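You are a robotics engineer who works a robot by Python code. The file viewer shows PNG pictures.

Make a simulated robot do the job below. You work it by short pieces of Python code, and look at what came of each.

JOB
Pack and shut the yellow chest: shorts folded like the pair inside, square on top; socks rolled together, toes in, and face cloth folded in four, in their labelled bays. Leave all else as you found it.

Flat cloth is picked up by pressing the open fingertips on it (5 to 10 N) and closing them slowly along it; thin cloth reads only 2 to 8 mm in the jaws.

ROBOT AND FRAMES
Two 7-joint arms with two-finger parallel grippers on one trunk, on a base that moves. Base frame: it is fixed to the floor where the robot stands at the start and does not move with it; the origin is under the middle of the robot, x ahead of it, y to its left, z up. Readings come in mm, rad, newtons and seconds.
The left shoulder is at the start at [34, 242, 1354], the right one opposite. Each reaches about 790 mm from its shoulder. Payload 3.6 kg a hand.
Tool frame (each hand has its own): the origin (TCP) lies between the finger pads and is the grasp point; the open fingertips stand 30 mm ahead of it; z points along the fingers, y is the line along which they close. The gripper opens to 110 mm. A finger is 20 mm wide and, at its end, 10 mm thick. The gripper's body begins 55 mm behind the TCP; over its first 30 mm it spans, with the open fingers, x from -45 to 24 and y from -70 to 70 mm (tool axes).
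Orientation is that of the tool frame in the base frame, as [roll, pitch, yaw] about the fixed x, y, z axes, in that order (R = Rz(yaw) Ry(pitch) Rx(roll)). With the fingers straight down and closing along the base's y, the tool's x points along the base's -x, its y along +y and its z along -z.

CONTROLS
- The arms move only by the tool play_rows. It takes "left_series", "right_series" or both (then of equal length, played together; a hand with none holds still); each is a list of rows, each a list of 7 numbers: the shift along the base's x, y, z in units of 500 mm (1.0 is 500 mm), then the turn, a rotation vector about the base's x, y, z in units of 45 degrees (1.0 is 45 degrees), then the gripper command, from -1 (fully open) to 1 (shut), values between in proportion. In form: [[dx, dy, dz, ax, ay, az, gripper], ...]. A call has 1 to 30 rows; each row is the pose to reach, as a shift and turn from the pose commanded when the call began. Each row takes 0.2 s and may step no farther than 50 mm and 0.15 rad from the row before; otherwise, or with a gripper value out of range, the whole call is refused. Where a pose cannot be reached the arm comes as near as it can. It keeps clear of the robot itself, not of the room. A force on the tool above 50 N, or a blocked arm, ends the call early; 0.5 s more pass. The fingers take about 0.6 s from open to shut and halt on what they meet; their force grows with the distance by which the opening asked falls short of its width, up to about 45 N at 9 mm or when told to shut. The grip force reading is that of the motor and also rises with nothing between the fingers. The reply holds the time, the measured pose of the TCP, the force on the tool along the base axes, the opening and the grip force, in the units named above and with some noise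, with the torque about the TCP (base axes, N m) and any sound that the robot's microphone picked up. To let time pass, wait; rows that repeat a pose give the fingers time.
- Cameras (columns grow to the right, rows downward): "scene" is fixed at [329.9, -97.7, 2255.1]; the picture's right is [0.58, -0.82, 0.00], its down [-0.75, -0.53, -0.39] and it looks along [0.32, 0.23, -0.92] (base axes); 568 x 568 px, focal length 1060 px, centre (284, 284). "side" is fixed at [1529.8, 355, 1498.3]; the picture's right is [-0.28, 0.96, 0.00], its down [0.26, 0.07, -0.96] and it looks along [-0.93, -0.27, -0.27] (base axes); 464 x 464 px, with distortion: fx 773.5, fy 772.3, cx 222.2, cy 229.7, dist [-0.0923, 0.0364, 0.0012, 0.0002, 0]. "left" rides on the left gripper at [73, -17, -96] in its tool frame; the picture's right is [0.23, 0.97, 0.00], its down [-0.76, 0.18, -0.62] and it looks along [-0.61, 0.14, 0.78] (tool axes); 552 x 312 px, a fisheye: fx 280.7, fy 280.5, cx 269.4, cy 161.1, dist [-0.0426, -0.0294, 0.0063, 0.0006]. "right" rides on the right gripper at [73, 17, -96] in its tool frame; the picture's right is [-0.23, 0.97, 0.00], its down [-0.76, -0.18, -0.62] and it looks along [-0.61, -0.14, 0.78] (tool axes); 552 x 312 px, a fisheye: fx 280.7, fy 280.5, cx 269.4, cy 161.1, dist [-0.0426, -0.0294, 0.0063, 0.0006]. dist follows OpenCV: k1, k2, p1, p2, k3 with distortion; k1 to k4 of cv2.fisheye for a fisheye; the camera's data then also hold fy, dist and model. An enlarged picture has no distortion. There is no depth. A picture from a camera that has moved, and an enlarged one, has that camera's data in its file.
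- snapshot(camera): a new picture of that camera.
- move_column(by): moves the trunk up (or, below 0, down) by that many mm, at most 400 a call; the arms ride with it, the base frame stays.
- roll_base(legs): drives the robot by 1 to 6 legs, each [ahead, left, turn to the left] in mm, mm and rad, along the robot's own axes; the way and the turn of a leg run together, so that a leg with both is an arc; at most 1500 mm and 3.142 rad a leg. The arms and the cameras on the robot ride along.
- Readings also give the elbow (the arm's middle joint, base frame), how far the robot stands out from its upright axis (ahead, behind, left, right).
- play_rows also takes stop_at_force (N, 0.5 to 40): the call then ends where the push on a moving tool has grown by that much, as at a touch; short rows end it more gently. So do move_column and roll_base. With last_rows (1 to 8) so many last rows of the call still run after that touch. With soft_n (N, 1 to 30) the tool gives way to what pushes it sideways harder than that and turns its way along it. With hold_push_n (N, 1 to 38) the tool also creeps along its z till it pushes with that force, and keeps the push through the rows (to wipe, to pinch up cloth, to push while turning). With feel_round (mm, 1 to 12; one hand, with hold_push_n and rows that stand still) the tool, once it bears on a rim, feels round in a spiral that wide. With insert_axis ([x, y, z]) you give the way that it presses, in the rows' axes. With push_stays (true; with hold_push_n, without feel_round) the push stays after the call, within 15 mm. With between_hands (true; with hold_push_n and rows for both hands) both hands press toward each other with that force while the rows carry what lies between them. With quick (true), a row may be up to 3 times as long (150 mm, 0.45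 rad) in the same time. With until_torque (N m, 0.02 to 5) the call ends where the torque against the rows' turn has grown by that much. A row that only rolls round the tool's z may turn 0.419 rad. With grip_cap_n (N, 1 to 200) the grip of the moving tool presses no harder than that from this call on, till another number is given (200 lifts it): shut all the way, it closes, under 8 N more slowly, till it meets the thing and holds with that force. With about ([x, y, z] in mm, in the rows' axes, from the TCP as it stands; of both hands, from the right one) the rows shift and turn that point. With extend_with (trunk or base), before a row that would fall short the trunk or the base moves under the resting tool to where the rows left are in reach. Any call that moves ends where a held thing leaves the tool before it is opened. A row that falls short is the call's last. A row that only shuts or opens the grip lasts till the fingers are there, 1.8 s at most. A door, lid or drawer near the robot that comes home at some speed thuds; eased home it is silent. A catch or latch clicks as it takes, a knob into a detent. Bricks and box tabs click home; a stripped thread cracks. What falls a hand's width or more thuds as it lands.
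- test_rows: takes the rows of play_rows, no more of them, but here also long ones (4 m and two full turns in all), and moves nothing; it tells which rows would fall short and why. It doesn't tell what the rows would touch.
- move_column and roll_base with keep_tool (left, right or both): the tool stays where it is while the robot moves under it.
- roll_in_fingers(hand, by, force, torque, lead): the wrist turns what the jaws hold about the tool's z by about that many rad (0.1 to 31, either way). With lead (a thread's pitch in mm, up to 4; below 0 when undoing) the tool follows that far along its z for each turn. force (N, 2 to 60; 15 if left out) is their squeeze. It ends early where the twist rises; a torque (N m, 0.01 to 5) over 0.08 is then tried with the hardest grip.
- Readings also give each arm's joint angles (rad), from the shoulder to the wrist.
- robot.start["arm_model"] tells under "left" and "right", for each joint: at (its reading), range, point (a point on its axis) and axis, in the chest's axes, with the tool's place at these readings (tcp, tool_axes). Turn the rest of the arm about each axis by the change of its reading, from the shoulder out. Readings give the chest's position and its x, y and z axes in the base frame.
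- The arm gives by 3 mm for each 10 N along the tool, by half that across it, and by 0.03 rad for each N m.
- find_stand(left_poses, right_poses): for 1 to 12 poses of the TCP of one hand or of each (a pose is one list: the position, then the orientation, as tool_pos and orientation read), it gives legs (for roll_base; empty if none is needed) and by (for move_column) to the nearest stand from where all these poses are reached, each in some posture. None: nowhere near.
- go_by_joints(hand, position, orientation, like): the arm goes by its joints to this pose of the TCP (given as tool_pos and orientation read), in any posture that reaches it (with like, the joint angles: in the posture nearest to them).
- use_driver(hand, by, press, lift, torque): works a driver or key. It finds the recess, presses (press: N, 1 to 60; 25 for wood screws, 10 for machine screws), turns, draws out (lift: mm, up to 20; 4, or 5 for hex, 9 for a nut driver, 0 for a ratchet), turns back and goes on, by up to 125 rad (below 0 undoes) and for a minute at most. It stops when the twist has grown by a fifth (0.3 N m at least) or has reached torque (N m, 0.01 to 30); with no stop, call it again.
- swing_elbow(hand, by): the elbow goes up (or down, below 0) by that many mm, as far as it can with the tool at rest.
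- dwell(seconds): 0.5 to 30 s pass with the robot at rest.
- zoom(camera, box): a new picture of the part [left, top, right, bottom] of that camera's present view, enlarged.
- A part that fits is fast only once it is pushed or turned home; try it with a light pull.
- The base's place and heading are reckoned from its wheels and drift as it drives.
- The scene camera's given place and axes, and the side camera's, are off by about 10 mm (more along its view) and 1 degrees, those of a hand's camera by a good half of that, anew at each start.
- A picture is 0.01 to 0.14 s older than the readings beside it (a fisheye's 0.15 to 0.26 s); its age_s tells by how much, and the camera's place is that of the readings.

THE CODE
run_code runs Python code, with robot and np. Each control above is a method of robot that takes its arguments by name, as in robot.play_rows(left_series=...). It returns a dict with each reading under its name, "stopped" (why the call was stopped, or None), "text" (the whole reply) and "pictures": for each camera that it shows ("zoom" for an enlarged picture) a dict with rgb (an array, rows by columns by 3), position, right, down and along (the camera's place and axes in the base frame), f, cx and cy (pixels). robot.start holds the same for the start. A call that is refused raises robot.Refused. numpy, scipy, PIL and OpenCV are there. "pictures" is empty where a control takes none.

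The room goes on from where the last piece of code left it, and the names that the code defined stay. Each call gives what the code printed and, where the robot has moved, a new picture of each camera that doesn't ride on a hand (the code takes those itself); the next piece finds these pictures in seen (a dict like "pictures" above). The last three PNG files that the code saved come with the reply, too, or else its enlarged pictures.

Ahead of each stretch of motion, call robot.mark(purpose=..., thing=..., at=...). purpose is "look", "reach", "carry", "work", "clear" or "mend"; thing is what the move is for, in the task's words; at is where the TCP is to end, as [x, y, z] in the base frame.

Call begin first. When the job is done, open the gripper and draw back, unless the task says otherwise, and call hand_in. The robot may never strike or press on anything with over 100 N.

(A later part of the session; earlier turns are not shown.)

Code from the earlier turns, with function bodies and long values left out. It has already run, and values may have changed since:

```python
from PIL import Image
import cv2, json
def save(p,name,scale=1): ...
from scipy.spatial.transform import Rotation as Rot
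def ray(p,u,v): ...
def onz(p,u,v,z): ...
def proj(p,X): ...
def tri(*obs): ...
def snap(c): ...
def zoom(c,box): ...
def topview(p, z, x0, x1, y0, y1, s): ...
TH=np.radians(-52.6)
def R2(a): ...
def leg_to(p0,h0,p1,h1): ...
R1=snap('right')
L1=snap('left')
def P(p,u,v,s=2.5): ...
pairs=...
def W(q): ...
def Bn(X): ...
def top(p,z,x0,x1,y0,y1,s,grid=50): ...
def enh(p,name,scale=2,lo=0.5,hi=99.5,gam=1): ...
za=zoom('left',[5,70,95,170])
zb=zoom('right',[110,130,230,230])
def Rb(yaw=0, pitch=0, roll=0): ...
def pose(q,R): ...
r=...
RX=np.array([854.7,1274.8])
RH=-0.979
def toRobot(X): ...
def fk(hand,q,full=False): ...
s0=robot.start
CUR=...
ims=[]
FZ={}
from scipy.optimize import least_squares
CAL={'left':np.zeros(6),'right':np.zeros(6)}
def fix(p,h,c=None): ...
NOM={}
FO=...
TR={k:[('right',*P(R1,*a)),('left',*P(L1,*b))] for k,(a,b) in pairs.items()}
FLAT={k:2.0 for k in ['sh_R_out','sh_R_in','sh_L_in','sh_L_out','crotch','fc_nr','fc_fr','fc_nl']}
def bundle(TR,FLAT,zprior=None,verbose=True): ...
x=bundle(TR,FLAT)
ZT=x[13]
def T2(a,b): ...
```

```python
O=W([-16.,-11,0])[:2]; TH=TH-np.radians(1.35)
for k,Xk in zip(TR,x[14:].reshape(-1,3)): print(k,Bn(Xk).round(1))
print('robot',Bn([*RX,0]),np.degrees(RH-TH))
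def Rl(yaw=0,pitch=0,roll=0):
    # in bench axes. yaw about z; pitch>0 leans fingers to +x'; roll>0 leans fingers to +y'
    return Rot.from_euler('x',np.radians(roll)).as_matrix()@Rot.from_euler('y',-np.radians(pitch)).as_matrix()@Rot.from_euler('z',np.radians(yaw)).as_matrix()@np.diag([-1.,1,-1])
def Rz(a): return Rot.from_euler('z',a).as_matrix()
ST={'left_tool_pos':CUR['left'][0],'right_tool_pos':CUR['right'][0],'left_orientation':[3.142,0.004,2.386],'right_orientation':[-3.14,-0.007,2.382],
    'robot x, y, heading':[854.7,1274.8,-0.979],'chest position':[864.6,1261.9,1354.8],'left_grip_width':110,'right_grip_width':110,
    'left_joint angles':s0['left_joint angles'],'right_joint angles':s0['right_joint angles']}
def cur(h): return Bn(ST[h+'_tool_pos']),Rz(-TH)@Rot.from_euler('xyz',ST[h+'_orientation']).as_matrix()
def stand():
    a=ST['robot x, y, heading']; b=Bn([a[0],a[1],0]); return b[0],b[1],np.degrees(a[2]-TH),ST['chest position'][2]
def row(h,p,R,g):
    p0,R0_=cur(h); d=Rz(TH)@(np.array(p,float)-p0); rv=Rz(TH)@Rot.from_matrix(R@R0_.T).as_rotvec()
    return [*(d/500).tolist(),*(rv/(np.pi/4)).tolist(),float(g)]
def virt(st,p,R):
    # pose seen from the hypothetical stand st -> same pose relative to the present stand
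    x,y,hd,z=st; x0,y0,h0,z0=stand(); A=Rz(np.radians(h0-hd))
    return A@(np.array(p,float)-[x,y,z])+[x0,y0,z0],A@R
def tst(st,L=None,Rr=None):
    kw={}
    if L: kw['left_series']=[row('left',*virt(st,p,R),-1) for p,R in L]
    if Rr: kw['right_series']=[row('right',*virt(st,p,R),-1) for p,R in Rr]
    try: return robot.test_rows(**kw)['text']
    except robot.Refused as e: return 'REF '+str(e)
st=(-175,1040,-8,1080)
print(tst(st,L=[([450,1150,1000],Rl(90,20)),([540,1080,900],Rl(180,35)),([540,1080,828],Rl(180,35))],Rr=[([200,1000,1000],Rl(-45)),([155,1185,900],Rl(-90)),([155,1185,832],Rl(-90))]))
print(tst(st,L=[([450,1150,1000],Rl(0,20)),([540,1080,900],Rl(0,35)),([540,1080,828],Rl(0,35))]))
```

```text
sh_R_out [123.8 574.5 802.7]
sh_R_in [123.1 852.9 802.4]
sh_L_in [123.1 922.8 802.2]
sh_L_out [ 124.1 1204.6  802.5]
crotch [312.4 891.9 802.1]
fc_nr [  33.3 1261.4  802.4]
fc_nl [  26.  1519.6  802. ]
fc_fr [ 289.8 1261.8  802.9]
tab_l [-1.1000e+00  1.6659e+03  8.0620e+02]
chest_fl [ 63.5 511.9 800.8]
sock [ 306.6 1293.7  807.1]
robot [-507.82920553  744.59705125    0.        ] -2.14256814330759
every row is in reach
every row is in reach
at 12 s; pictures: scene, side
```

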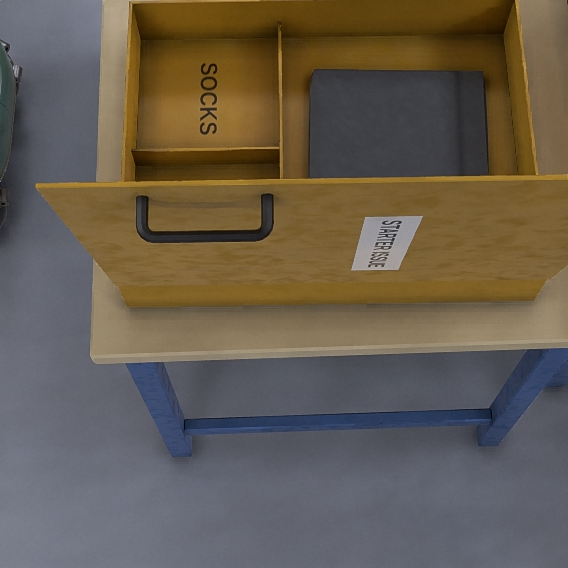

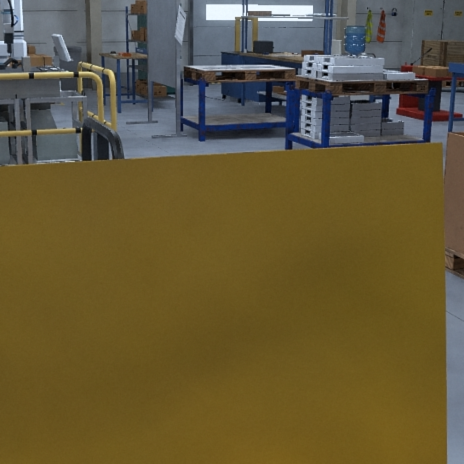

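```python
def short(t): return 'ok' if t.startswith('every') else t[:230].replace('\n',' | ')
st=(-175,1040,-8,1080)
for xx,pit in [(480,0),(500,0),(560,35),(580,35),(600,35),(560,25)]:
    print(xx,pit,short(tst(st,L=[([420,1150,1000],Rl(90,20)),([xx-30,1080,900],Rl(180,pit)),([xx,1080,828],Rl(180,pit))])))
for yr in (560,620,680):
  for hd in (-8,-20):
    st=(-175,yr,hd,1080)
    print(yr,hd,short(tst(st,L=[([420,yr+150,1000],Rl(90,20)),([545,yr+20,930],Rl(180,35)),([545,700,840],Rl(180,35,35))],Rr=[([200,yr,1000],Rl(-45)),([155,yr+50,1000],Rl(-90,0,20)),([155,590,840],Rl(-90,0,60))])))
```

```text
480 0 left hand would fall short: row 3 (row 3: the arm is stretched; short by 39.0 mm and 0.0 rad; the last pose is in reach with the trunk moved by -100.0 mm; with extend_with the robot looks for a place from which the rows are in rea
500 0 left hand would fall short: row 2, 3 (row 2: the arm is stretched; short by 7.0 mm and 0.07 rad; the last pose is in reach with the trunk moved by -200.0 mm; with extend_with the robot looks for a place from which the rows are in 
560 35 ok
580 35 left hand would fall short: row 3 (row 3: the arm is stretched; short by 27.0 mm and 0.0 rad; the last pose is in reach with the trunk moved by -50.0 mm; with extend_with the robot looks for a place from which the rows are in reac
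600 35 left hand would fall short: row 3 (row 3: the arm is stretched; short by 69.0 mm and 0.0 rad; the last pose is in reach with the trunk moved by -150.0 mm; with extend_with the robot looks for a place from which the rows are in rea
560 25 left hand would fall short: row 3 (row 3: the arm is stretched; short by 39.0 mm and 0.0 rad; the last pose is in reach with the trunk moved by -100.0 mm; with extend_with the robot looks for a place from which the rows are in rea
560 -8 ok
560 -20 left hand would fall short: row 2, 3 (row 2: joint 7 at its end (1 is at the shoulder); short by 115.0 mm and 2.81 rad; another posture of the arm reaches the last pose; with extend_with the robot looks for a place from which the 
620 -8 left hand would fall short: row 3 (row 3: the arm is stretched; short by 3.0 mm and 0.017 rad; the last pose is in reach with the trunk moved by -50.0 mm; with extend_with the robot looks for a place from which the rows are in rea
620 -20 left hand would fall short: row 2, 3 (row 2: joint 7 at its end (1 is at the shoulder); short by 115.0 mm and 2.81 rad; another posture of the arm reaches the last pose; with extend_with the robot looks for a place from which the 
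680 -8 left hand would fall short: row 3 (row 3: the arm is stretched; short by 42.0 mm and 0.384 rad; the last pose is in reach with the trunk moved by -100.0 mm; with extend_with the robot looks for a place from which the rows are in r
680 -20 left hand would fall short: row 2, 3 (row 2: joint 7 at its end (1 is at the shoulder); short by 115.0 mm and 2.81 rad; another posture of the arm reaches the last pose; with extend_with the robot looks for a place from which the
at 12 s; pictures: scene, side
```

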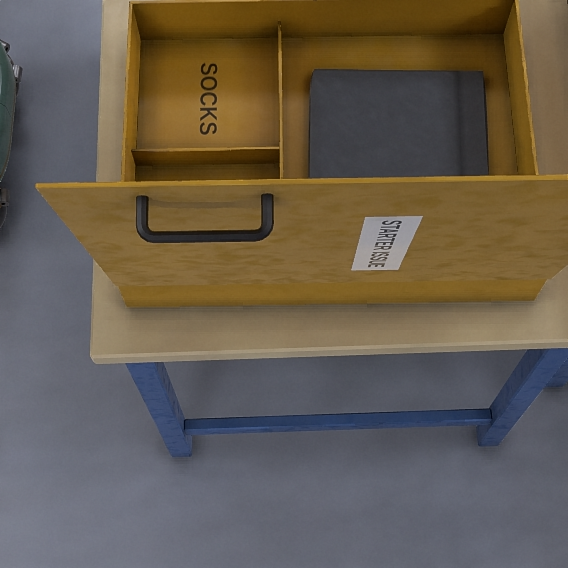

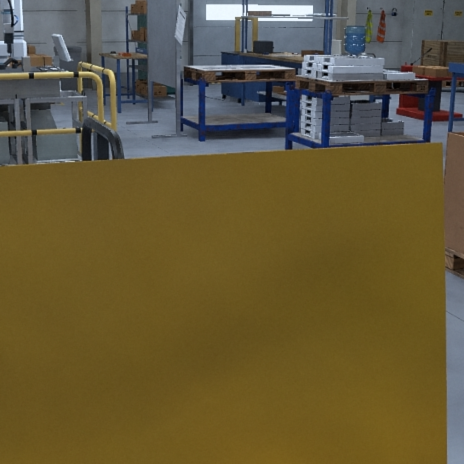

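```python
import re
st=(-175,800,0,1354.8)
for pit in (0,30):
  for xx in range(400,760,40):
    t=tst(st,L=[([xx,1042,832],Rl(0,pit))])
    m=re.search(r'the last pose.*?(;|\))',t)
    print(pit,xx+175,m.group(0) if m else t[:300])
```

```text
0 575 the last pose is in reach with the trunk moved by -150.0 mm;
0 615 the last pose is in reach with the trunk moved by -200.0 mm;
0 655 the last pose is in reach with the trunk moved by -250.0 mm;
0 695 the last pose is in reach with the trunk moved by -350.0 mm;
0 735 the last pose is in reach with the trunk moved by -450.0 mm;
0 775 the last pose is in reach with the trunk moved by -450.0 mm;
0 815 the last pose from here;
0 855 the last pose from here;
0 895 the last pose from here;
30 575 every row is in reach
30 615 every row is in reach
30 655 the last pose is in reach with the trunk moved by -150.0 mm;
30 695 the last pose is in reach with the trunk moved by -200.0 mm;
30 735 the last pose is in reach with the trunk moved by -250.0 mm;
30 775 the last pose is in reach with the trunk moved by -300.0 mm;
30 815 the last pose is in reach with the trunk moved by -400.0 mm;
30 855 the last pose is in reach with the trunk moved by -400.0 mm;
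30 895 the last pose from here;
at 12 s; pictures: scene, side
```

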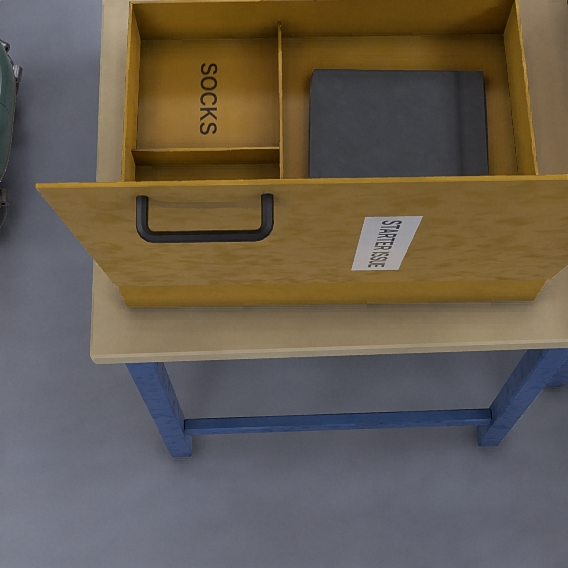

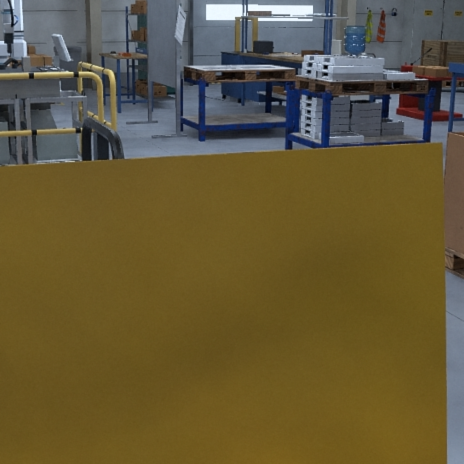

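```python
def upd(r,pr=True):
    global ST
    ST={k:v for k,v in r.items() if k!='pictures'}
    if pr:
        o=['t=%.1f'%ST['clock'],'stand %s'%np.round(stand(),1).tolist()]
        if r.get('stopped'): o.append('STOPPED: '+str(r['stopped']))
        print(*o)
        for h in ('left','right'):
            p,R=cur(h); F=Rz(-TH)@np.array(ST[h+'_wrist_force']); Tq=Rz(-TH)@np.array(ST[h+'_wrist_torque'])
            print(' ',h,p.round(1).tolist(),'z',R[:,2].round(3).tolist(),'x',R[:,0].round(2).tolist(),'F',F.round(1).tolist(),'T',Tq.round(2).tolist(),'w',ST[h+'_grip_width'],'gf',ST[h+'_grasp_force'],'q',np.round(ST[h+'_joint angles'],2).tolist(),'elb',Bn(ST[h+'_elbow']).round().tolist())
        known=('clock','left_','right_','trunk travel','robot x','stands out','chest ')
        ex=[l for l in r['text'].split('\n') if not l.startswith(known)]
        if ex: print('  >>',' | '.join(ex))
    return r
robot.mark(purpose='reach',thing='shorts',at=[*ST['left_tool_pos'][:2].tolist(),1070])
r=upd(robot.move_column(by=-300)); print(r['text'])
L2=snap('left'); R2p=snap('right'); save(L2,'left.png',2.5); save(R2p,'right.png',2.5)
L2w=zoom('left',[0,0,552,312]); R2w=zoom('right',[0,0,552,312])
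Image.fromarray(np.hstack([L2w['rgb'],R2w['rgb']]).astype('uint8')).save('a.png')
```

```text
t=16.0 stand [-507.8, 744.6, -2.1, 1055.4]
  left [-113.5, 909.6, 1070.5] z [0.005, 0.001, -1.0] x [-0.98, -0.18, -0.0] F [0.3, 0.0, 0.1] T [-0.0, 0.03, -0.01] w 109.9 gf 0.0 q [2.44, 0.81, -1.45, 2.13, -1.75, 2.25, -2.31] elb [-172.0, 1182.0, 1181.0]
  right [-40.8, 623.2, 1039.2] z [-0.003, -0.002, -1.0] x [-0.98, -0.18, 0.0] F [0.2, -0.1, -0.1] T [0.03, 0.02, -0.01] w 109.9 gf 0.1 q [2.44, 0.52, -1.69, 1.82, -1.7, 1.98, -2.73] elb [-156.0, 360.0, 1202.0]
clock: 16.0
left_tool_pos: [1220.1, 1053.1, 1070.5]
left_orientation: [3.142, 0.005, 2.386]
left_wrist_force: [0.2, -0.2, 0.1]
left_wrist_torque: [0.02, 0.02, -0.01]
left_grip_width: 109.9
left_grasp_force: 0.0
left_joint angles: [2.438, 0.813, -1.449, 2.131, -1.751, 2.25, -2.314]
left_elbow: [1406.1, 1260.9, 1181.0]
right_tool_pos: [1031.4, 825.8, 1039.2]
right_orientation: [-3.14, -0.003, 2.381]
right_wrist_force: [0.0, -0.2, -0.1]
right_wrist_torque: [0.03, -0.01, -0.01]
right_grip_width: 109.9
right_grasp_force: 0.1
right_joint angles: [2.438, 0.524, -1.691, 1.824, -1.698, 1.983, -2.728]
right_elbow: [750.2, 764.1, 1202.1]
trunk travel left (down, up): [-168.0, 595.0]
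robot x, y, heading: [854.7, 1274.8, -0.979]
stands out: [530.0, 320.0, 520.0, 440.0]
chest position: [914.4, 1187.1, 1055.4]
chest axes: [[0.5353, -0.7934, -0.2896], [0.8289, 0.5593, -0.0001], [0.162, -0.24, 0.9571]]
at 16 s; pictures: scene, side, left.png, right.png, a.png
```

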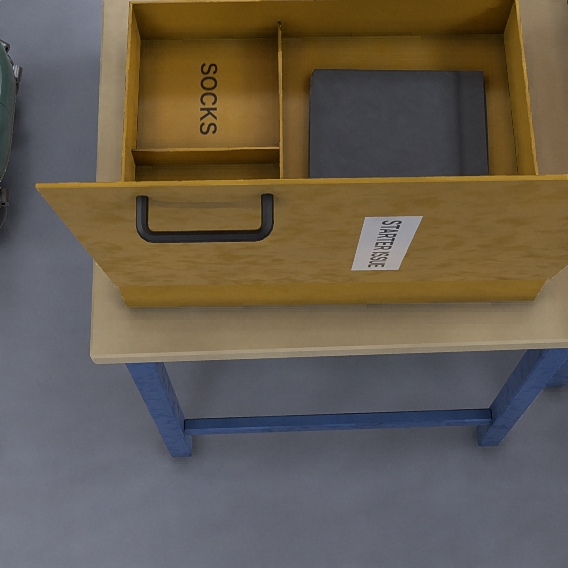

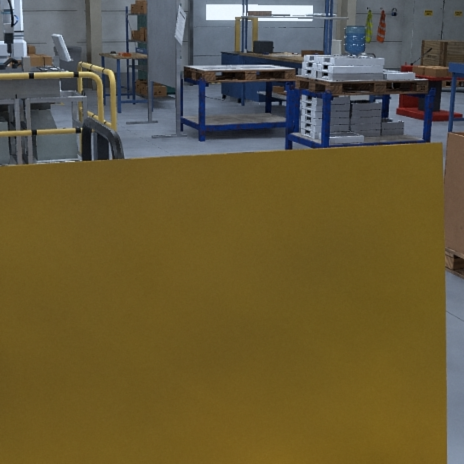

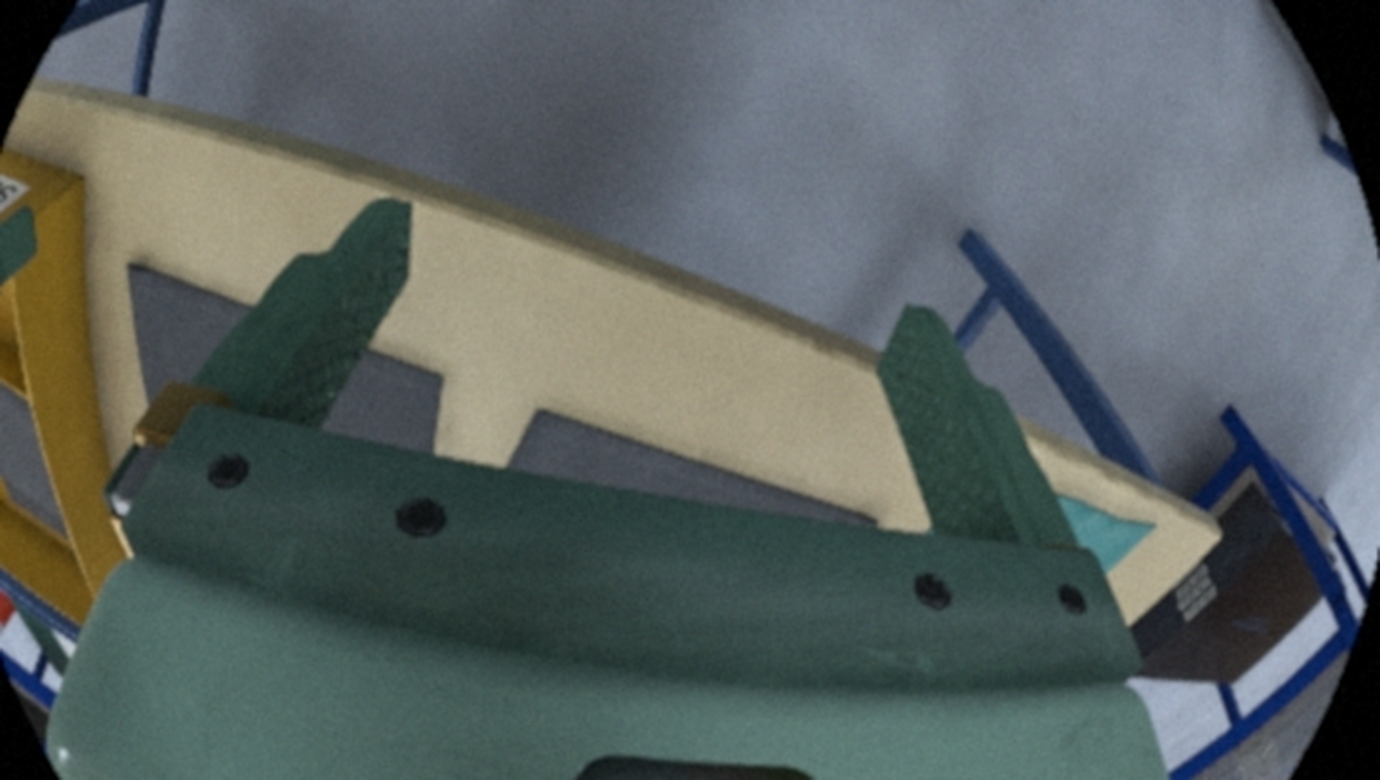

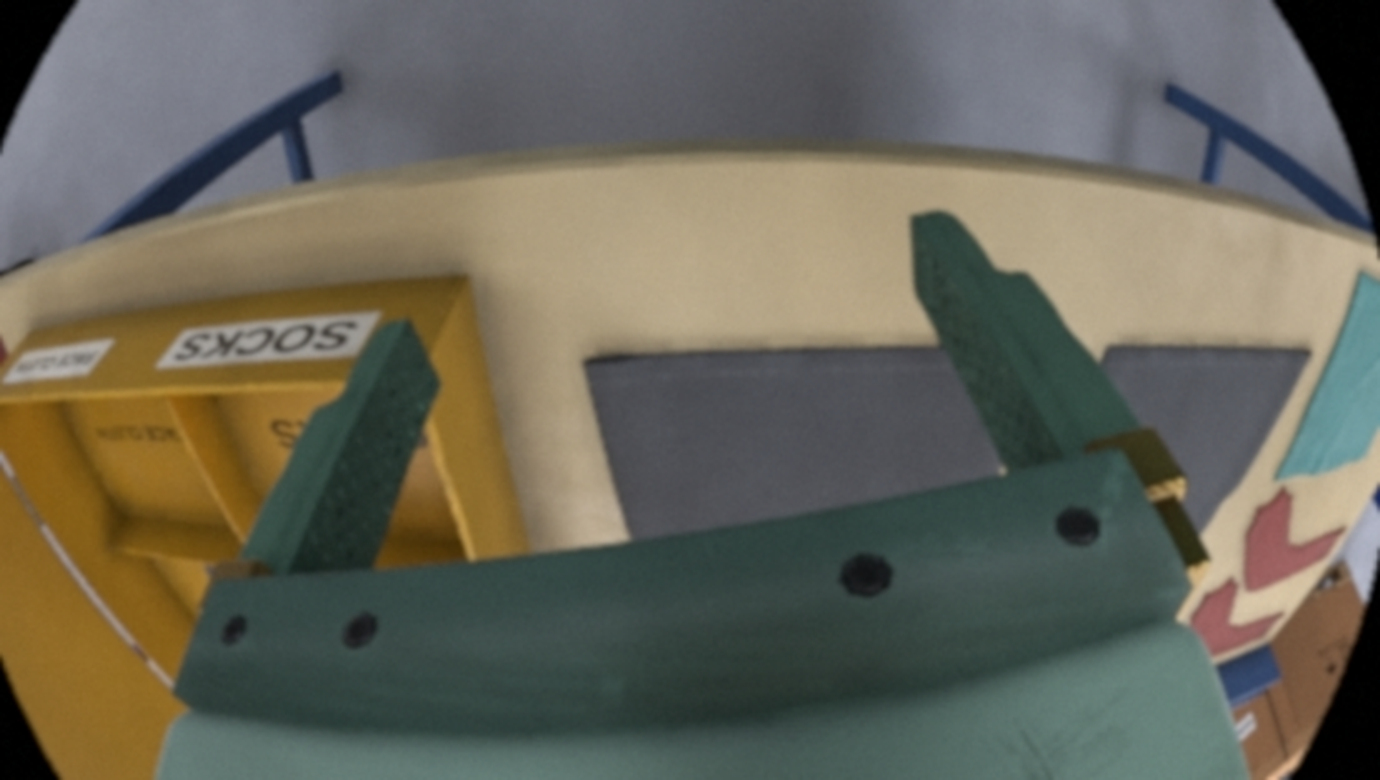

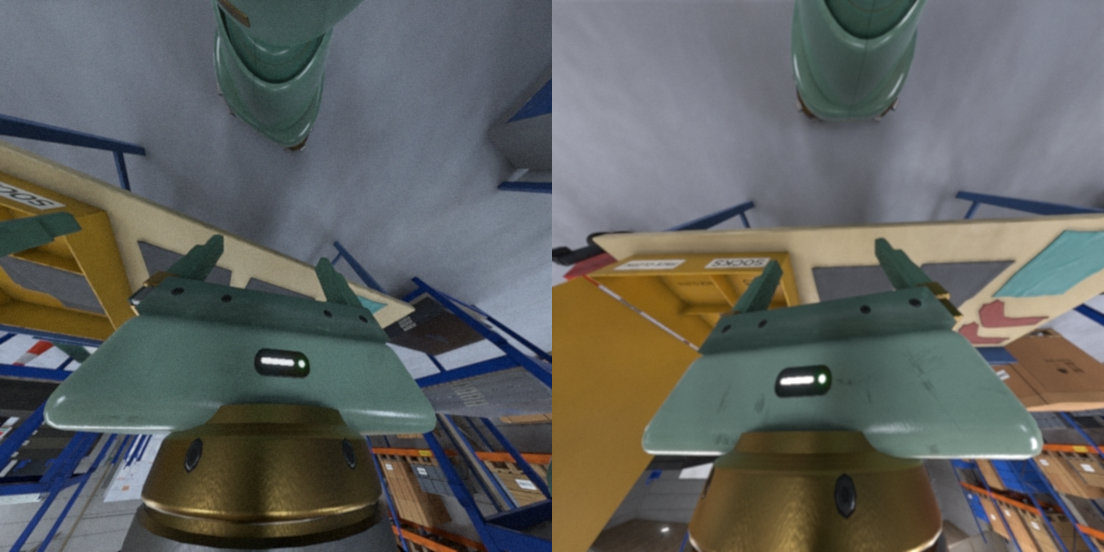

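```python
for k,uv in {'sh_R_out':(129,263),'sh_R_in':(444,377),'sh_L_in':(540,409),'fc_nl':(1156,524),'chest_fl':(83,177),'tab_l':(1221,537)}.items(): TR[k].append(('left',*P(L2,*uv)))
for k,uv in {'sh_R_out':(584,359),'sh_L_in':(1108,346),'sh_L_out':(1309,350),'fc_nr':(1361,270),'fc_fr':(1277,479),'chest_fl':(470,276),'sock':(1286,488)}.items(): TR[k].append(('right',*P(R2p,*uv)))
x=bundle(TR,FLAT); CAL['left']=x[:6]; CAL['right']=x[6:12]; ZT=x[13]
Image.fromarray(top(fix(R2w,'right'),ZT,-100,900,-100,1900,1.5,100)).save('a.png')
for hd in (-10,-20):
  for yr in (950,1030):
    st=(-215,yr,hd,1055.4)
    print('start',yr,hd,[short(tst(st,L=[([400,1150,1000],Rl(45,0)),([xx-30,1080,900],Rl(90,0)),([xx,1080,832],Rl(90))]))[:130] for xx in (540,)],
      short(tst(st,Rr=[([200,1000,1000],Rl(-45)),([155,1185,900],Rl(-90)),([155,1185,832],Rl(-90))])))
```

```text
cost 37.46808706827406 143
left [ 2.5  7.6 -2.3] [1.05 0.38 0.19] [0.5 0.4 0.6] [0.14 0.15 0.12]
right [ 1.4 -0.1 -1.5] [-0.57  0.94  0.2 ] [0.4 0.4 0.5] [0.14 0.14 0.13]
hw 9.53952634454636 zt 801.5109901322201 1.5797376924681759
sh_R_out [119.6 571.1 803.5]
sh_R_in [120.6 849.8 803.9]
sh_L_in [120.5 919.1 803. ]
sh_L_out [ 122.4 1199.9  802.8]
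crotch [308.5 887.9 803.1]
fc_nr [  31.4 1257.2  802.9]
fc_nl [  26.9 1513.1  803.2]
fc_fr [ 286.9 1255.9  804.7]
tab_l [1.6000e+00 1.6551e+03 8.0900e+02]
chest_fl [ 59.2 510.5 802.6]
sock [ 302.1 1285.7  810.1]
start 950 -10 ['ok'] right hand would fall short: row 1, 2, 3 (row 1: the arm would meet the other arm; short by 37.0 mm and 0.122 rad; no clear posture reaches the last pose from here; it does with the base 0.0 mm ahead and 100.0 to the left and the 
start 1030 -10 ['left hand would fall short: row 3 (row 3: the arm is stretched; short by 24.0 mm and 0.0 rad; the last pose is in reach with the t'] right hand would fall short: row 2, 3 (row 2: the arm would meet the other arm; short by 176.0 mm and 0.646 rad; no clear posture reaches the last pose from here; it does with the base 71.0 mm ahead and 71.0 to the left; it does w
start 950 -20 ['ok'] right hand would fall short: row 1, 2, 3 (row 1: the arm would meet the other arm; short by 104.0 mm and 0.227 rad; no clear posture reaches the last pose from here; it does with the base 0.0 mm ahead and 200.0 to the left; with e
start 1030 -20 ['ok'] right hand would fall short: row 1, 2, 3 (row 1: the arm would meet the other arm; short by 30.0 mm and 0.087 rad; no clear posture reaches the last pose from here; it does with the base 0.0 mm ahead and 100.0 to the left; it does
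at 16 s; pictures: scene, side, a.png
```

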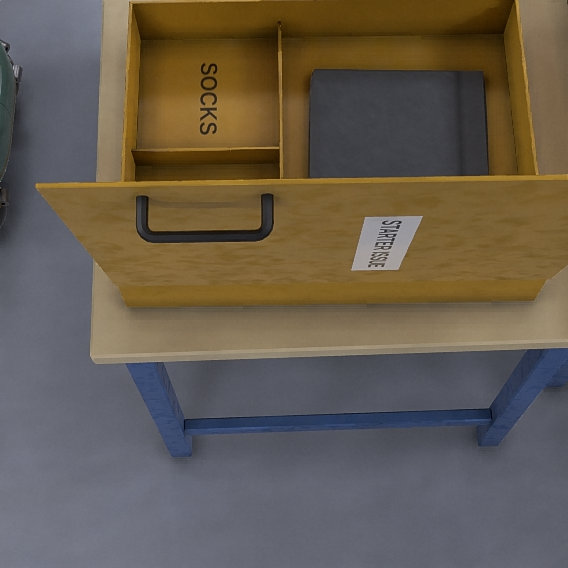

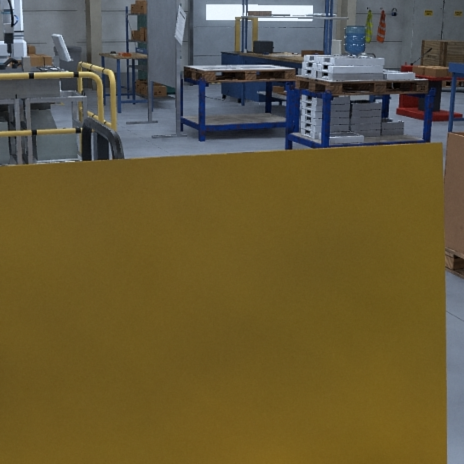

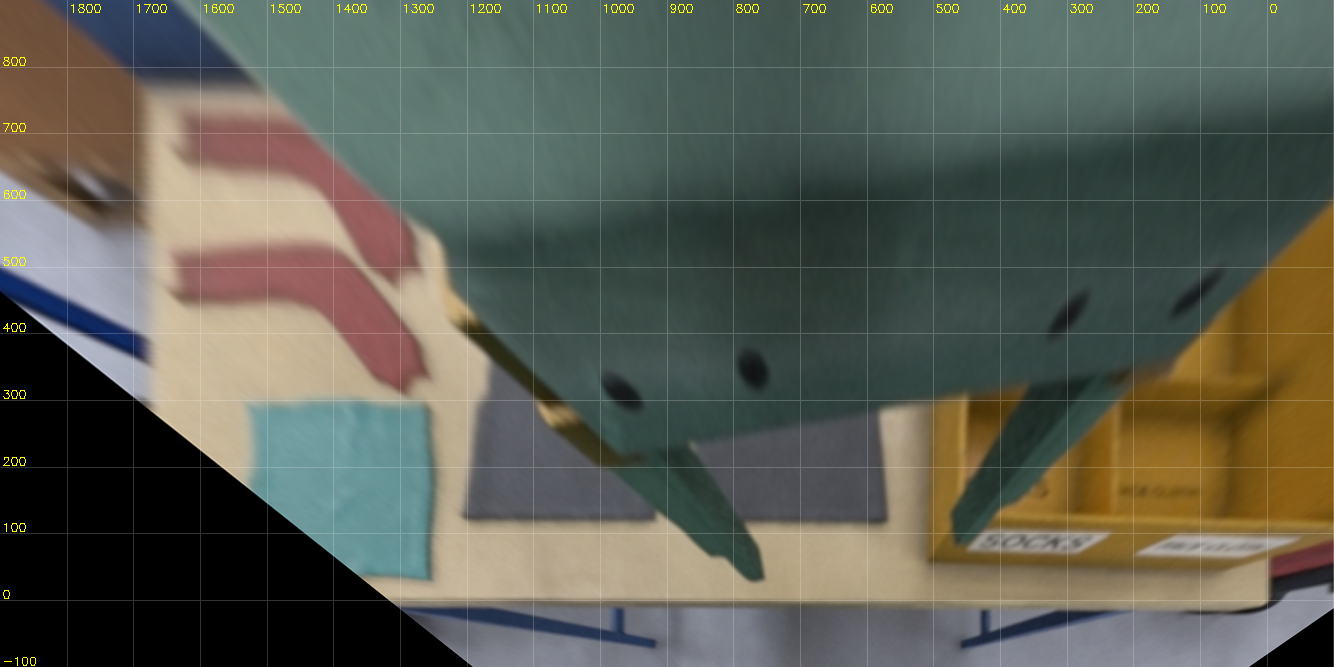

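```python
def Rg(az,lean,spin=0,roll=0):
    # fingers lean by 'lean' toward azimuth az (bench); spin 0 = camera on the near side, 180 = on the far side; then roll about x'
    return Rot.from_euler('x',np.radians(roll)).as_matrix()@Rz(np.radians(az))@Rl(spin,lean)
for hd in (-10,-18):
  for yr in (1080,1140):
    st=(-215,yr,hd,1055.4)
    L=[([330,1250,1020],Rg(0,10,80)),([500,1110,950],Rg(-15,30,150)),([555,1070,900],Rg(-15,30,180)),([555,1070,828],Rg(-15,30,180)),([555,1030,930],Rg(-15,30,180))]
    Rr=[([200,1000,1000],Rl(-45)),([155,1130,950],Rl(-90,0,10)),([155,1185,900],Rl(-90,0,10)),([155,1185,832],Rl(-90,0,10)),([155,1090,980],Rl(-90,0,25))]
    print('start',yr,hd,short(tst(st,L,Rr)))
    for ride in (300,400):
      st=(-215,yr-ride,hd,1055.4)
      L=[([330,1250-ride,1020],Rg(0,10,80)),([500,1110-ride,950],Rg(-15,30,150)),([555,1030-ride,930],Rg(-15,30,180)),([555,700,835],Rg(-15,30,180,30)),([555,660,870],Rg(-15,30,180,30))]
      Rr=[([200,1000-ride,1000],Rl(-45)),([155,1130-ride,950],Rl(-90,0,10)),([155,1090-ride,980],Rl(-90,0,25)),([155,590,835],Rl(-90,0,50)),([155,550,900],Rl(-90,0,50))]
      print('   end',ride,short(tst(st,L,Rr)))
```

```text
start 1080 -10 ok
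   end 300 left hand would fall short: row 4, 5 (row 4: the arm is stretched; short by 33.0 mm and 0.209 rad; the last pose is in reach with the trunk moved by -150.0 mm; with extend_with the robot looks for a place from which the rows are i
   end 400 ok
start 1140 -10 ok
   end 300 left hand would fall short: row 4, 5 (row 4: the arm is stretched; short by 87.0 mm and 0.611 rad; no clear posture reaches the last pose from here; it does with the base 141.0 mm ahead and -141.0 to the left; with extend_with the
   end 400 left hand would fall short: row 4, 5 (row 4: the arm is stretched; short by 11.0 mm and 0.052 rad; the last pose is in reach with the trunk moved by -100.0 mm; with extend_with the robot looks for a place from which the rows are i
start 1080 -18 ok
   end 300 left hand would fall short: row 5 (row 5: the arm is stretched; short by 19.0 mm and 0.0 rad; the last pose is in reach with the trunk moved by -150.0 mm; with extend_with the robot looks for a place from which the rows are in rea
   end 400 ok
start 1140 -18 ok
   end 300 left hand would fall short: row 4, 5 (row 4: the arm is stretched; short by 28.0 mm and 0.175 rad; the last pose is in reach with the trunk moved by -150.0 mm; with extend_with the robot looks for a place from which the rows are i
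   end 400 ok
at 16 s; pictures: scene, side
```

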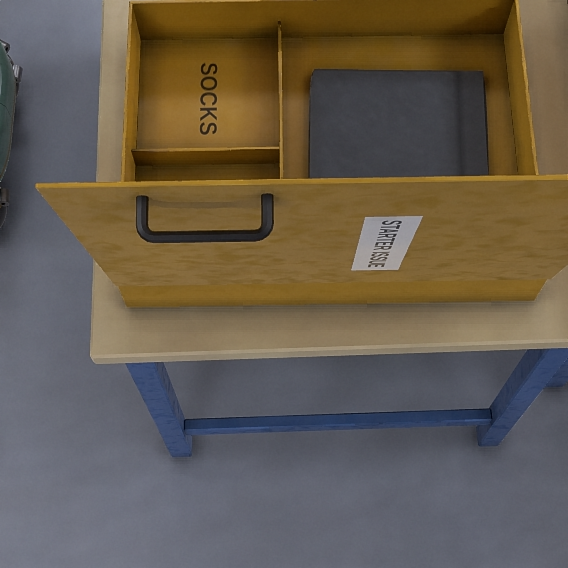

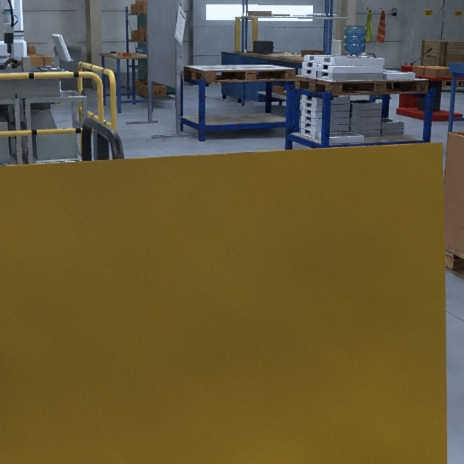

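```python
for hd,yr,ride in [(-14,1060,230),(-14,1030,230),(-18,1060,230)]:
    st=(-215,yr,hd,1055.4)
    L=[([330,1250,1020],Rg(0,10,80)),([500,1110,950],Rg(-15,30,150)),([555,1070,900],Rg(-15,25,180)),([555,1070,828],Rg(-15,25,180)),([555,1045,910],Rg(-15,35,180)),([555,1000,970],Rg(-10,45,180))]
    Rr=[([200,1000,1000],Rl(-45)),([155,1130,950],Rl(-90,0,10)),([155,1185,900],Rl(-90,0,10)),([155,1185,832],Rl(-90,0,10)),([155,1100,980],Rl(-90,0,20)),([155,1000,1090],Rl(-90,0,30))]
    print('start',yr,hd,short(tst(st,L,Rr)))
    st=(-215,yr-ride,hd,1055.4)
    L=[([330,1250-ride,1020],Rg(0,10,80)),([500,1110-ride,950],Rg(-15,30,150)),([555,1000-ride,970],Rg(-10,45,180)),([555,700,835],Rg(0,50,180,10)),([555,680,880],Rg(0,50,180,10))]
    Rr=[([200,1000-ride,1000],Rl(-45)),([155,1130-ride,950],Rl(-90,0,10)),([155,1000-ride,1090],Rl(-90,0,30)),([155,590,835],Rl(-90,0,35)),([155,570,900],Rl(-90,0,35))]
    print('   end',ride,short(tst(st,L,Rr)))
```

```text
start 1060 -14 ok
   end 230 ok
start 1030 -14 left hand would fall short: row 4 (row 4: the arm would meet the other arm; short by 10.0 mm and 0.0 rad; another posture of the arm reaches the last pose; with extend_with the robot looks for a place from which the rows are in re
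   end 230 ok
start 1060 -18 right hand would fall short: row 3, 4 (row 3: joint 2 at its end (1 is at the shoulder); short by 12.0 mm and 0.0 rad; another posture of the arm reaches the last pose; with extend_with the robot looks for a place from which the r
   end 230 left hand would fall short: row 4 (row 4: the arm is stretched; short by 104.0 mm and 4.241 rad; another posture of the arm reaches the last pose; with extend_with the robot looks for a place from which the rows are in reach)
at 16 s; pictures: scene, side
```

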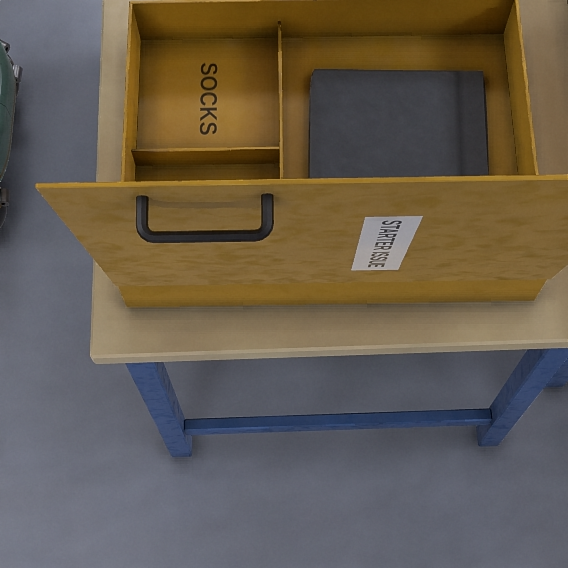

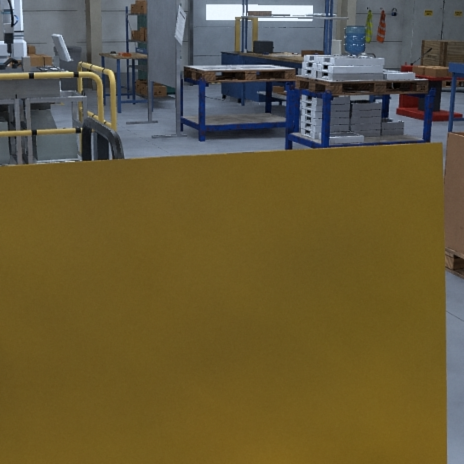

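```python
def drive(x,y,hd,**kw):
    a=ST['robot x, y, heading']; leg=leg_to(a[:2],a[2],W([x,y,0.])[:2],TH+np.radians(hd))
    print('leg',np.round(leg,3)); return upd(robot.roll_base(legs=[leg],**kw))
def mark(purpose,thing,q): robot.mark(purpose=purpose,thing=thing,at=W(q).round().tolist())
def shot(h): return fix(snap(h),h)
def wide(h): return fix(zoom(h,[0,0,552,312]),h)
mark('reach','shorts',[190,1160,1070])
r=drive(-225,1075,-12)
L3=shot('left'); R3=shot('right'); L3w=wide('left'); R3w=wide('right')
a=top(L3,ZT+2,-150,800,450,1750,1.25,50); b=top(R3,ZT+2,-150,800,450,1750,1.25,50)
Image.fromarray(a).save('a.png');Image.fromarray(b).save('b.png')
Image.fromarray(np.hstack([L3w['rgb'],R3w['rgb']]).astype('uint8')).save('c.png')
```

```text
leg [ 2.40300e+02  3.63155e+02 -1.72000e-01]
t=19.9 stand [-221.2, 1081.2, -12.4, 1055.3]
  left [194.2, 1176.3, 1069.8] z [0.004, -0.0, -1.0] x [-1.0, -0.01, -0.0] F [0.2, -0.0, 0.2] T [0.01, 0.03, -0.01] w 109.9 gf 0.2 q [2.44, 0.82, -1.45, 2.13, -1.75, 2.25, -2.31] elb [186.0, 1455.0, 1180.0]
  right [214.9, 881.3, 1038.0] z [-0.005, -0.003, -1.0] x [-1.0, -0.0, 0.0] F [0.4, -0.3, -0.3] T [0.05, 0.05, 0.0] w 109.9 gf 0.0 q [2.44, 0.52, -1.69, 1.82, -1.7, 1.98, -2.73] elb [54.0, 643.0, 1201.0]
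at 20 s; pictures: scene, side, a.png, b.png, c.png
```

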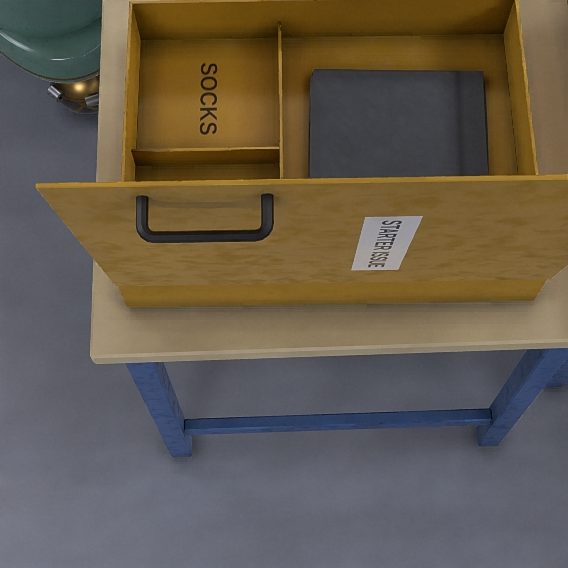

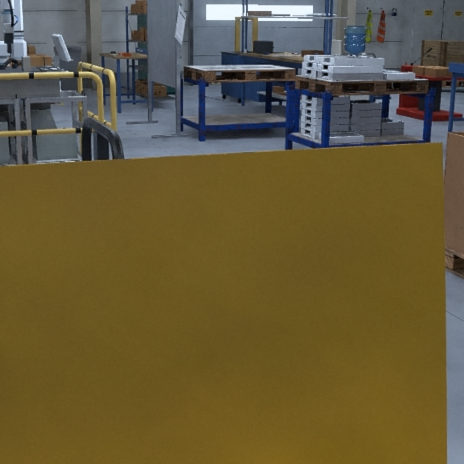

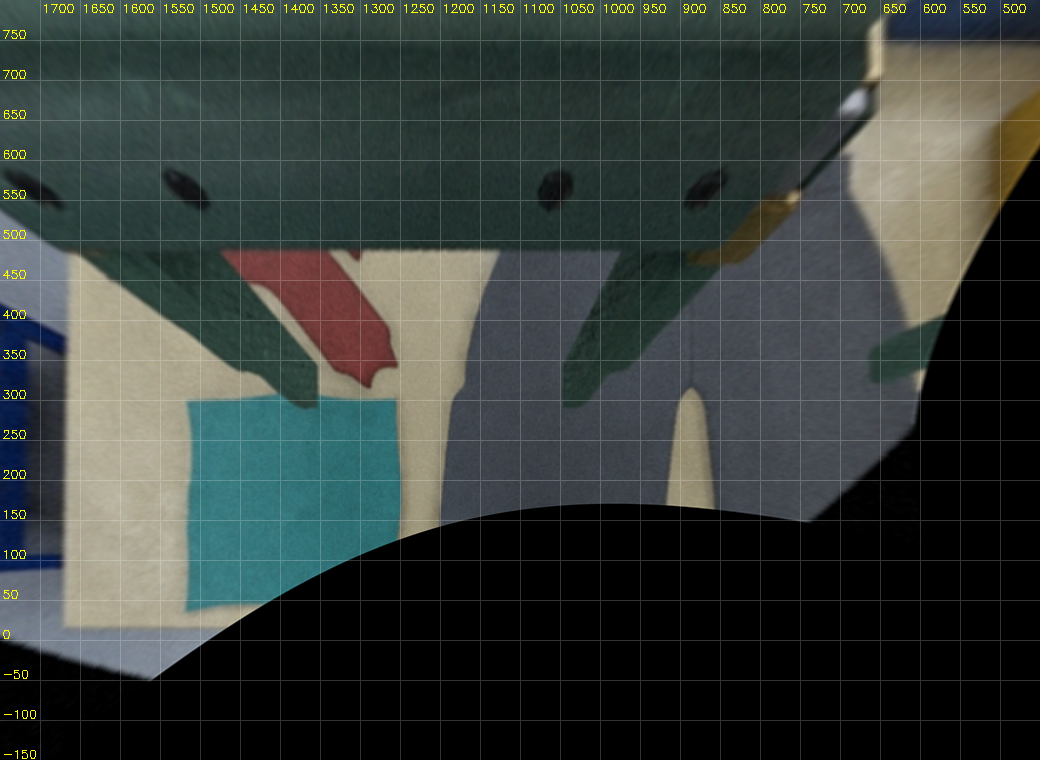

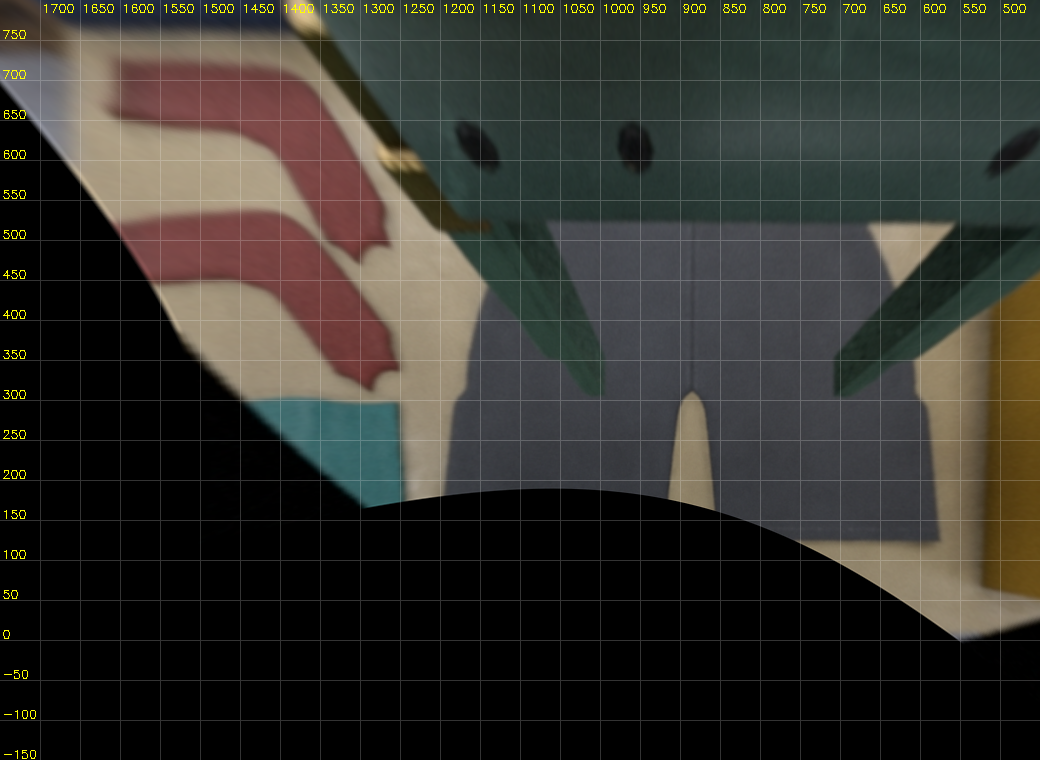

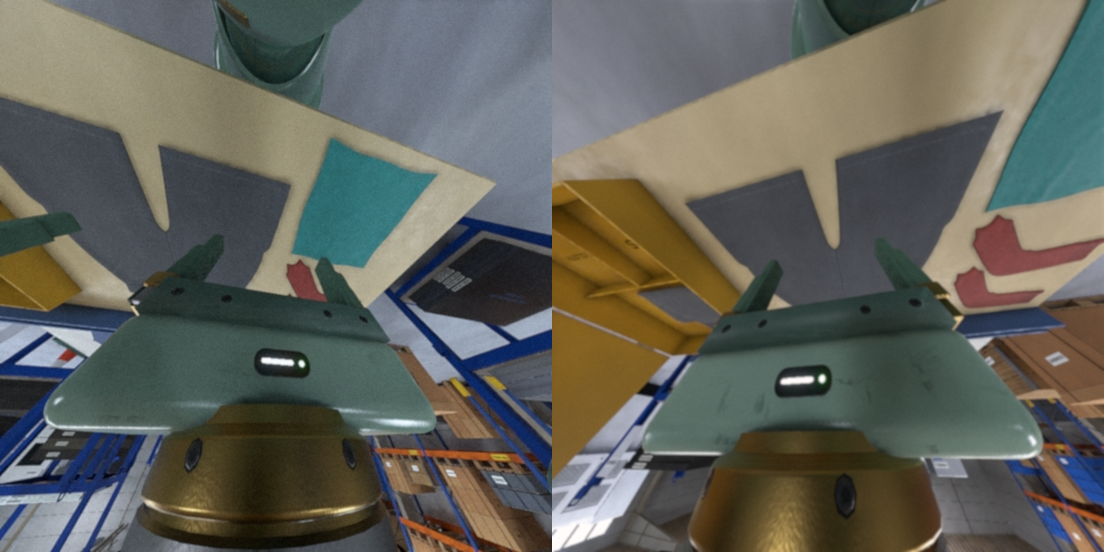

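```python
from scipy.interpolate import PchipInterpolator
from scipy.spatial.transform import Slerp
CMD={}; GR={'left':110.,'right':110.}
def cmd(h): return CMD[h] if h in CMD else cur(h)
def tip(q,R): return np.array(q,float)-30*R[:,2]
def tipof(h): p,R=cur(h); return p+30*R[:,2]
def dense(paths,step=42,astep=0.135,ease=True):
    # paths: hand -> list of (p,R,width or None); equal lengths
    Wp={}
    for h,w in paths.items():
        p,R=cmd(h); l=[(np.array(p,float),R,GR[h])]
        for a in w: l.append((np.array(a[0],float),a[1],l[-1][2] if len(a)<3 or a[2] is None else a[2]))
        Wp[h]=l
    n=len(next(iter(Wp.values()))); T=[0]
    for i in range(1,n):
        d=max(max(np.linalg.norm(l[i][0]-l[i-1][0])/step,Rot.from_matrix(l[i][1]@l[i-1][1].T).magnitude()/astep) for l in Wp.values())
        T.append(T[-1]+max(d,0.5))
    T=np.array(T); N=int(np.ceil(T[-1]+(1 if ease else 0)))
    while True:
        wt=np.ones(N)
        if ease and N>2: wt[0]=wt[-1]=.5
        t=np.clip(np.cumsum(wt)/wt.sum()*T[-1],0,T[-1]); out={}; ok=True
        for h,l in Wp.items():
            Pp=PchipInterpolator(T,np.array([a[0] for a in l]))(t); Rr=Slerp(T,Rot.from_matrix([a[1] for a in l]))(t); g=np.interp(t,T,[a[2] for a in l])
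            out[h]=[(Pp[i],Rr[i].as_matrix(),g[i]) for i in range(N)]
            if np.linalg.norm(np.diff(np.vstack([l[0][0],Pp]),axis=0),axis=1).max()>min(49,step*1.3): ok=False
        if ok: return out
        N+=1
def mkrows(base,seq):
    p0,R0_=base; rows=[]; prev=np.zeros(3)
    for p,R,w in seq:
        rv=Rot.from_matrix(R@R0_.T).as_rotvec(); a=np.linalg.norm(rv)
        if a>1e-6:
            alt=rv*(1-2*np.pi/a)
            if np.linalg.norm(alt-prev)<np.linalg.norm(rv-prev): rv=alt
        prev=rv
        rows.append([*(Rz(TH)@(p-p0)/500).tolist(),*(Rz(TH)@rv/(np.pi/4)).tolist(),float(np.clip(1-w/55,-1,1))])
    return rows
def test(D):
    n=len(next(iter(D.values()))); idx=sorted(set(np.linspace(0,n-1,min(n,30)).round().astype(int)))
    return robot.test_rows(**{h+'_series':mkrows(cmd(h),[s[i] for i in idx]) for h,s in D.items()})['text']
def play(D,check=True,pr=True,**kw):
    if check:
        t=test(D)
        if not t.startswith('every'): print('NOT RUN:',t); return None
    n=len(next(iter(D.values()))); k=int(np.ceil(n/30)); cuts=np.linspace(0,n,k+1).round().astype(int)
    for a,b in zip(cuts[:-1],cuts[1:]):
        r=robot.play_rows(**{h+'_series':mkrows(cmd(h),s[a:b]) for h,s in D.items()},**kw)
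        upd(r,pr and (b==n or bool(r['stopped'])))
        for h,s in D.items():
            GR[h]=s[b-1][2]
            if r['stopped'] or 'hold_push_n' in kw or 'soft_n' in kw or np.linalg.norm(cur(h)[0]-s[b-1][0])>6: CMD.pop(h,None)
            else: CMD[h]=(s[b-1][0],s[b-1][1])
        if r['stopped']: break
    return r
def go(L=None,R=None,step=42,astep=.135,**kw):
    return play(dense({h:w for h,w in (('left',L),('right',R)) if w},step,astep),**kw)
_drive=drive
def drive(*a,**k):
    CMD.clear(); return _drive(*a,**k)
RW=Rg(-5,27,180); RHm=Rl(-90,0,8)
L=[([360,1170,1020],Rg(-5,10,80),80),([510,1085,940],Rg(-5,24,160),50),(tip([578,1052,865],RW),RW,44)]
Rr=[([190,960,1010],Rl(-40),80),([160,1120,930],Rl(-80,0,8),50),(tip([152,1180,855],RHm),RHm,44)]
mark('reach','shorts, left waist corner and left hem corner',L[-1][0])
r=go(L,Rr)
if r:
    L4=shot('left'); R4=shot('right'); save(L4,'left.png',2); save(R4,'right.png',2)
    a=top(L4,ZT+2,430,700,850,1200,.6,25); b=top(R4,ZT+2,30,300,950,1300,.6,25)
    Image.fromarray(np.hstack([a,b])).save('a.png')
```

```text
t=26.4 stand [-221.4, 1081.0, -12.4, 1055.6]
  left [563.4, 1052.8, 892.6] z [0.454, -0.041, -0.89] x [0.89, -0.08, 0.46] F [0.6, -0.3, 0.4] T [0.09, 0.09, -0.01] w 44.3 gf 0.1 q [1.95, 0.18, -1.73, 0.79, -2.14, 1.4, 0.41] elb [260.0, 1252.0, 1071.0]
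  right [151.4, 1176.0, 885.3] z [0.001, 0.14, -0.99] x [-0.0, 0.99, 0.14] F [0.2, -0.0, -0.2] T [0.02, 0.02, 0.0] w 44.0 gf 0.1 q [2.0, -0.24, -1.59, 1.66, -1.96, 1.63, -0.37] elb [155.0, 860.0, 1089.0]
  >> left joints allow a turn about the tool's z of: [3.491, -0.175] | right joints allow a turn about the tool's z of: [3.84, -2.618]
at 26 s; pictures: scene, side, left.png, right.png, a.png
```

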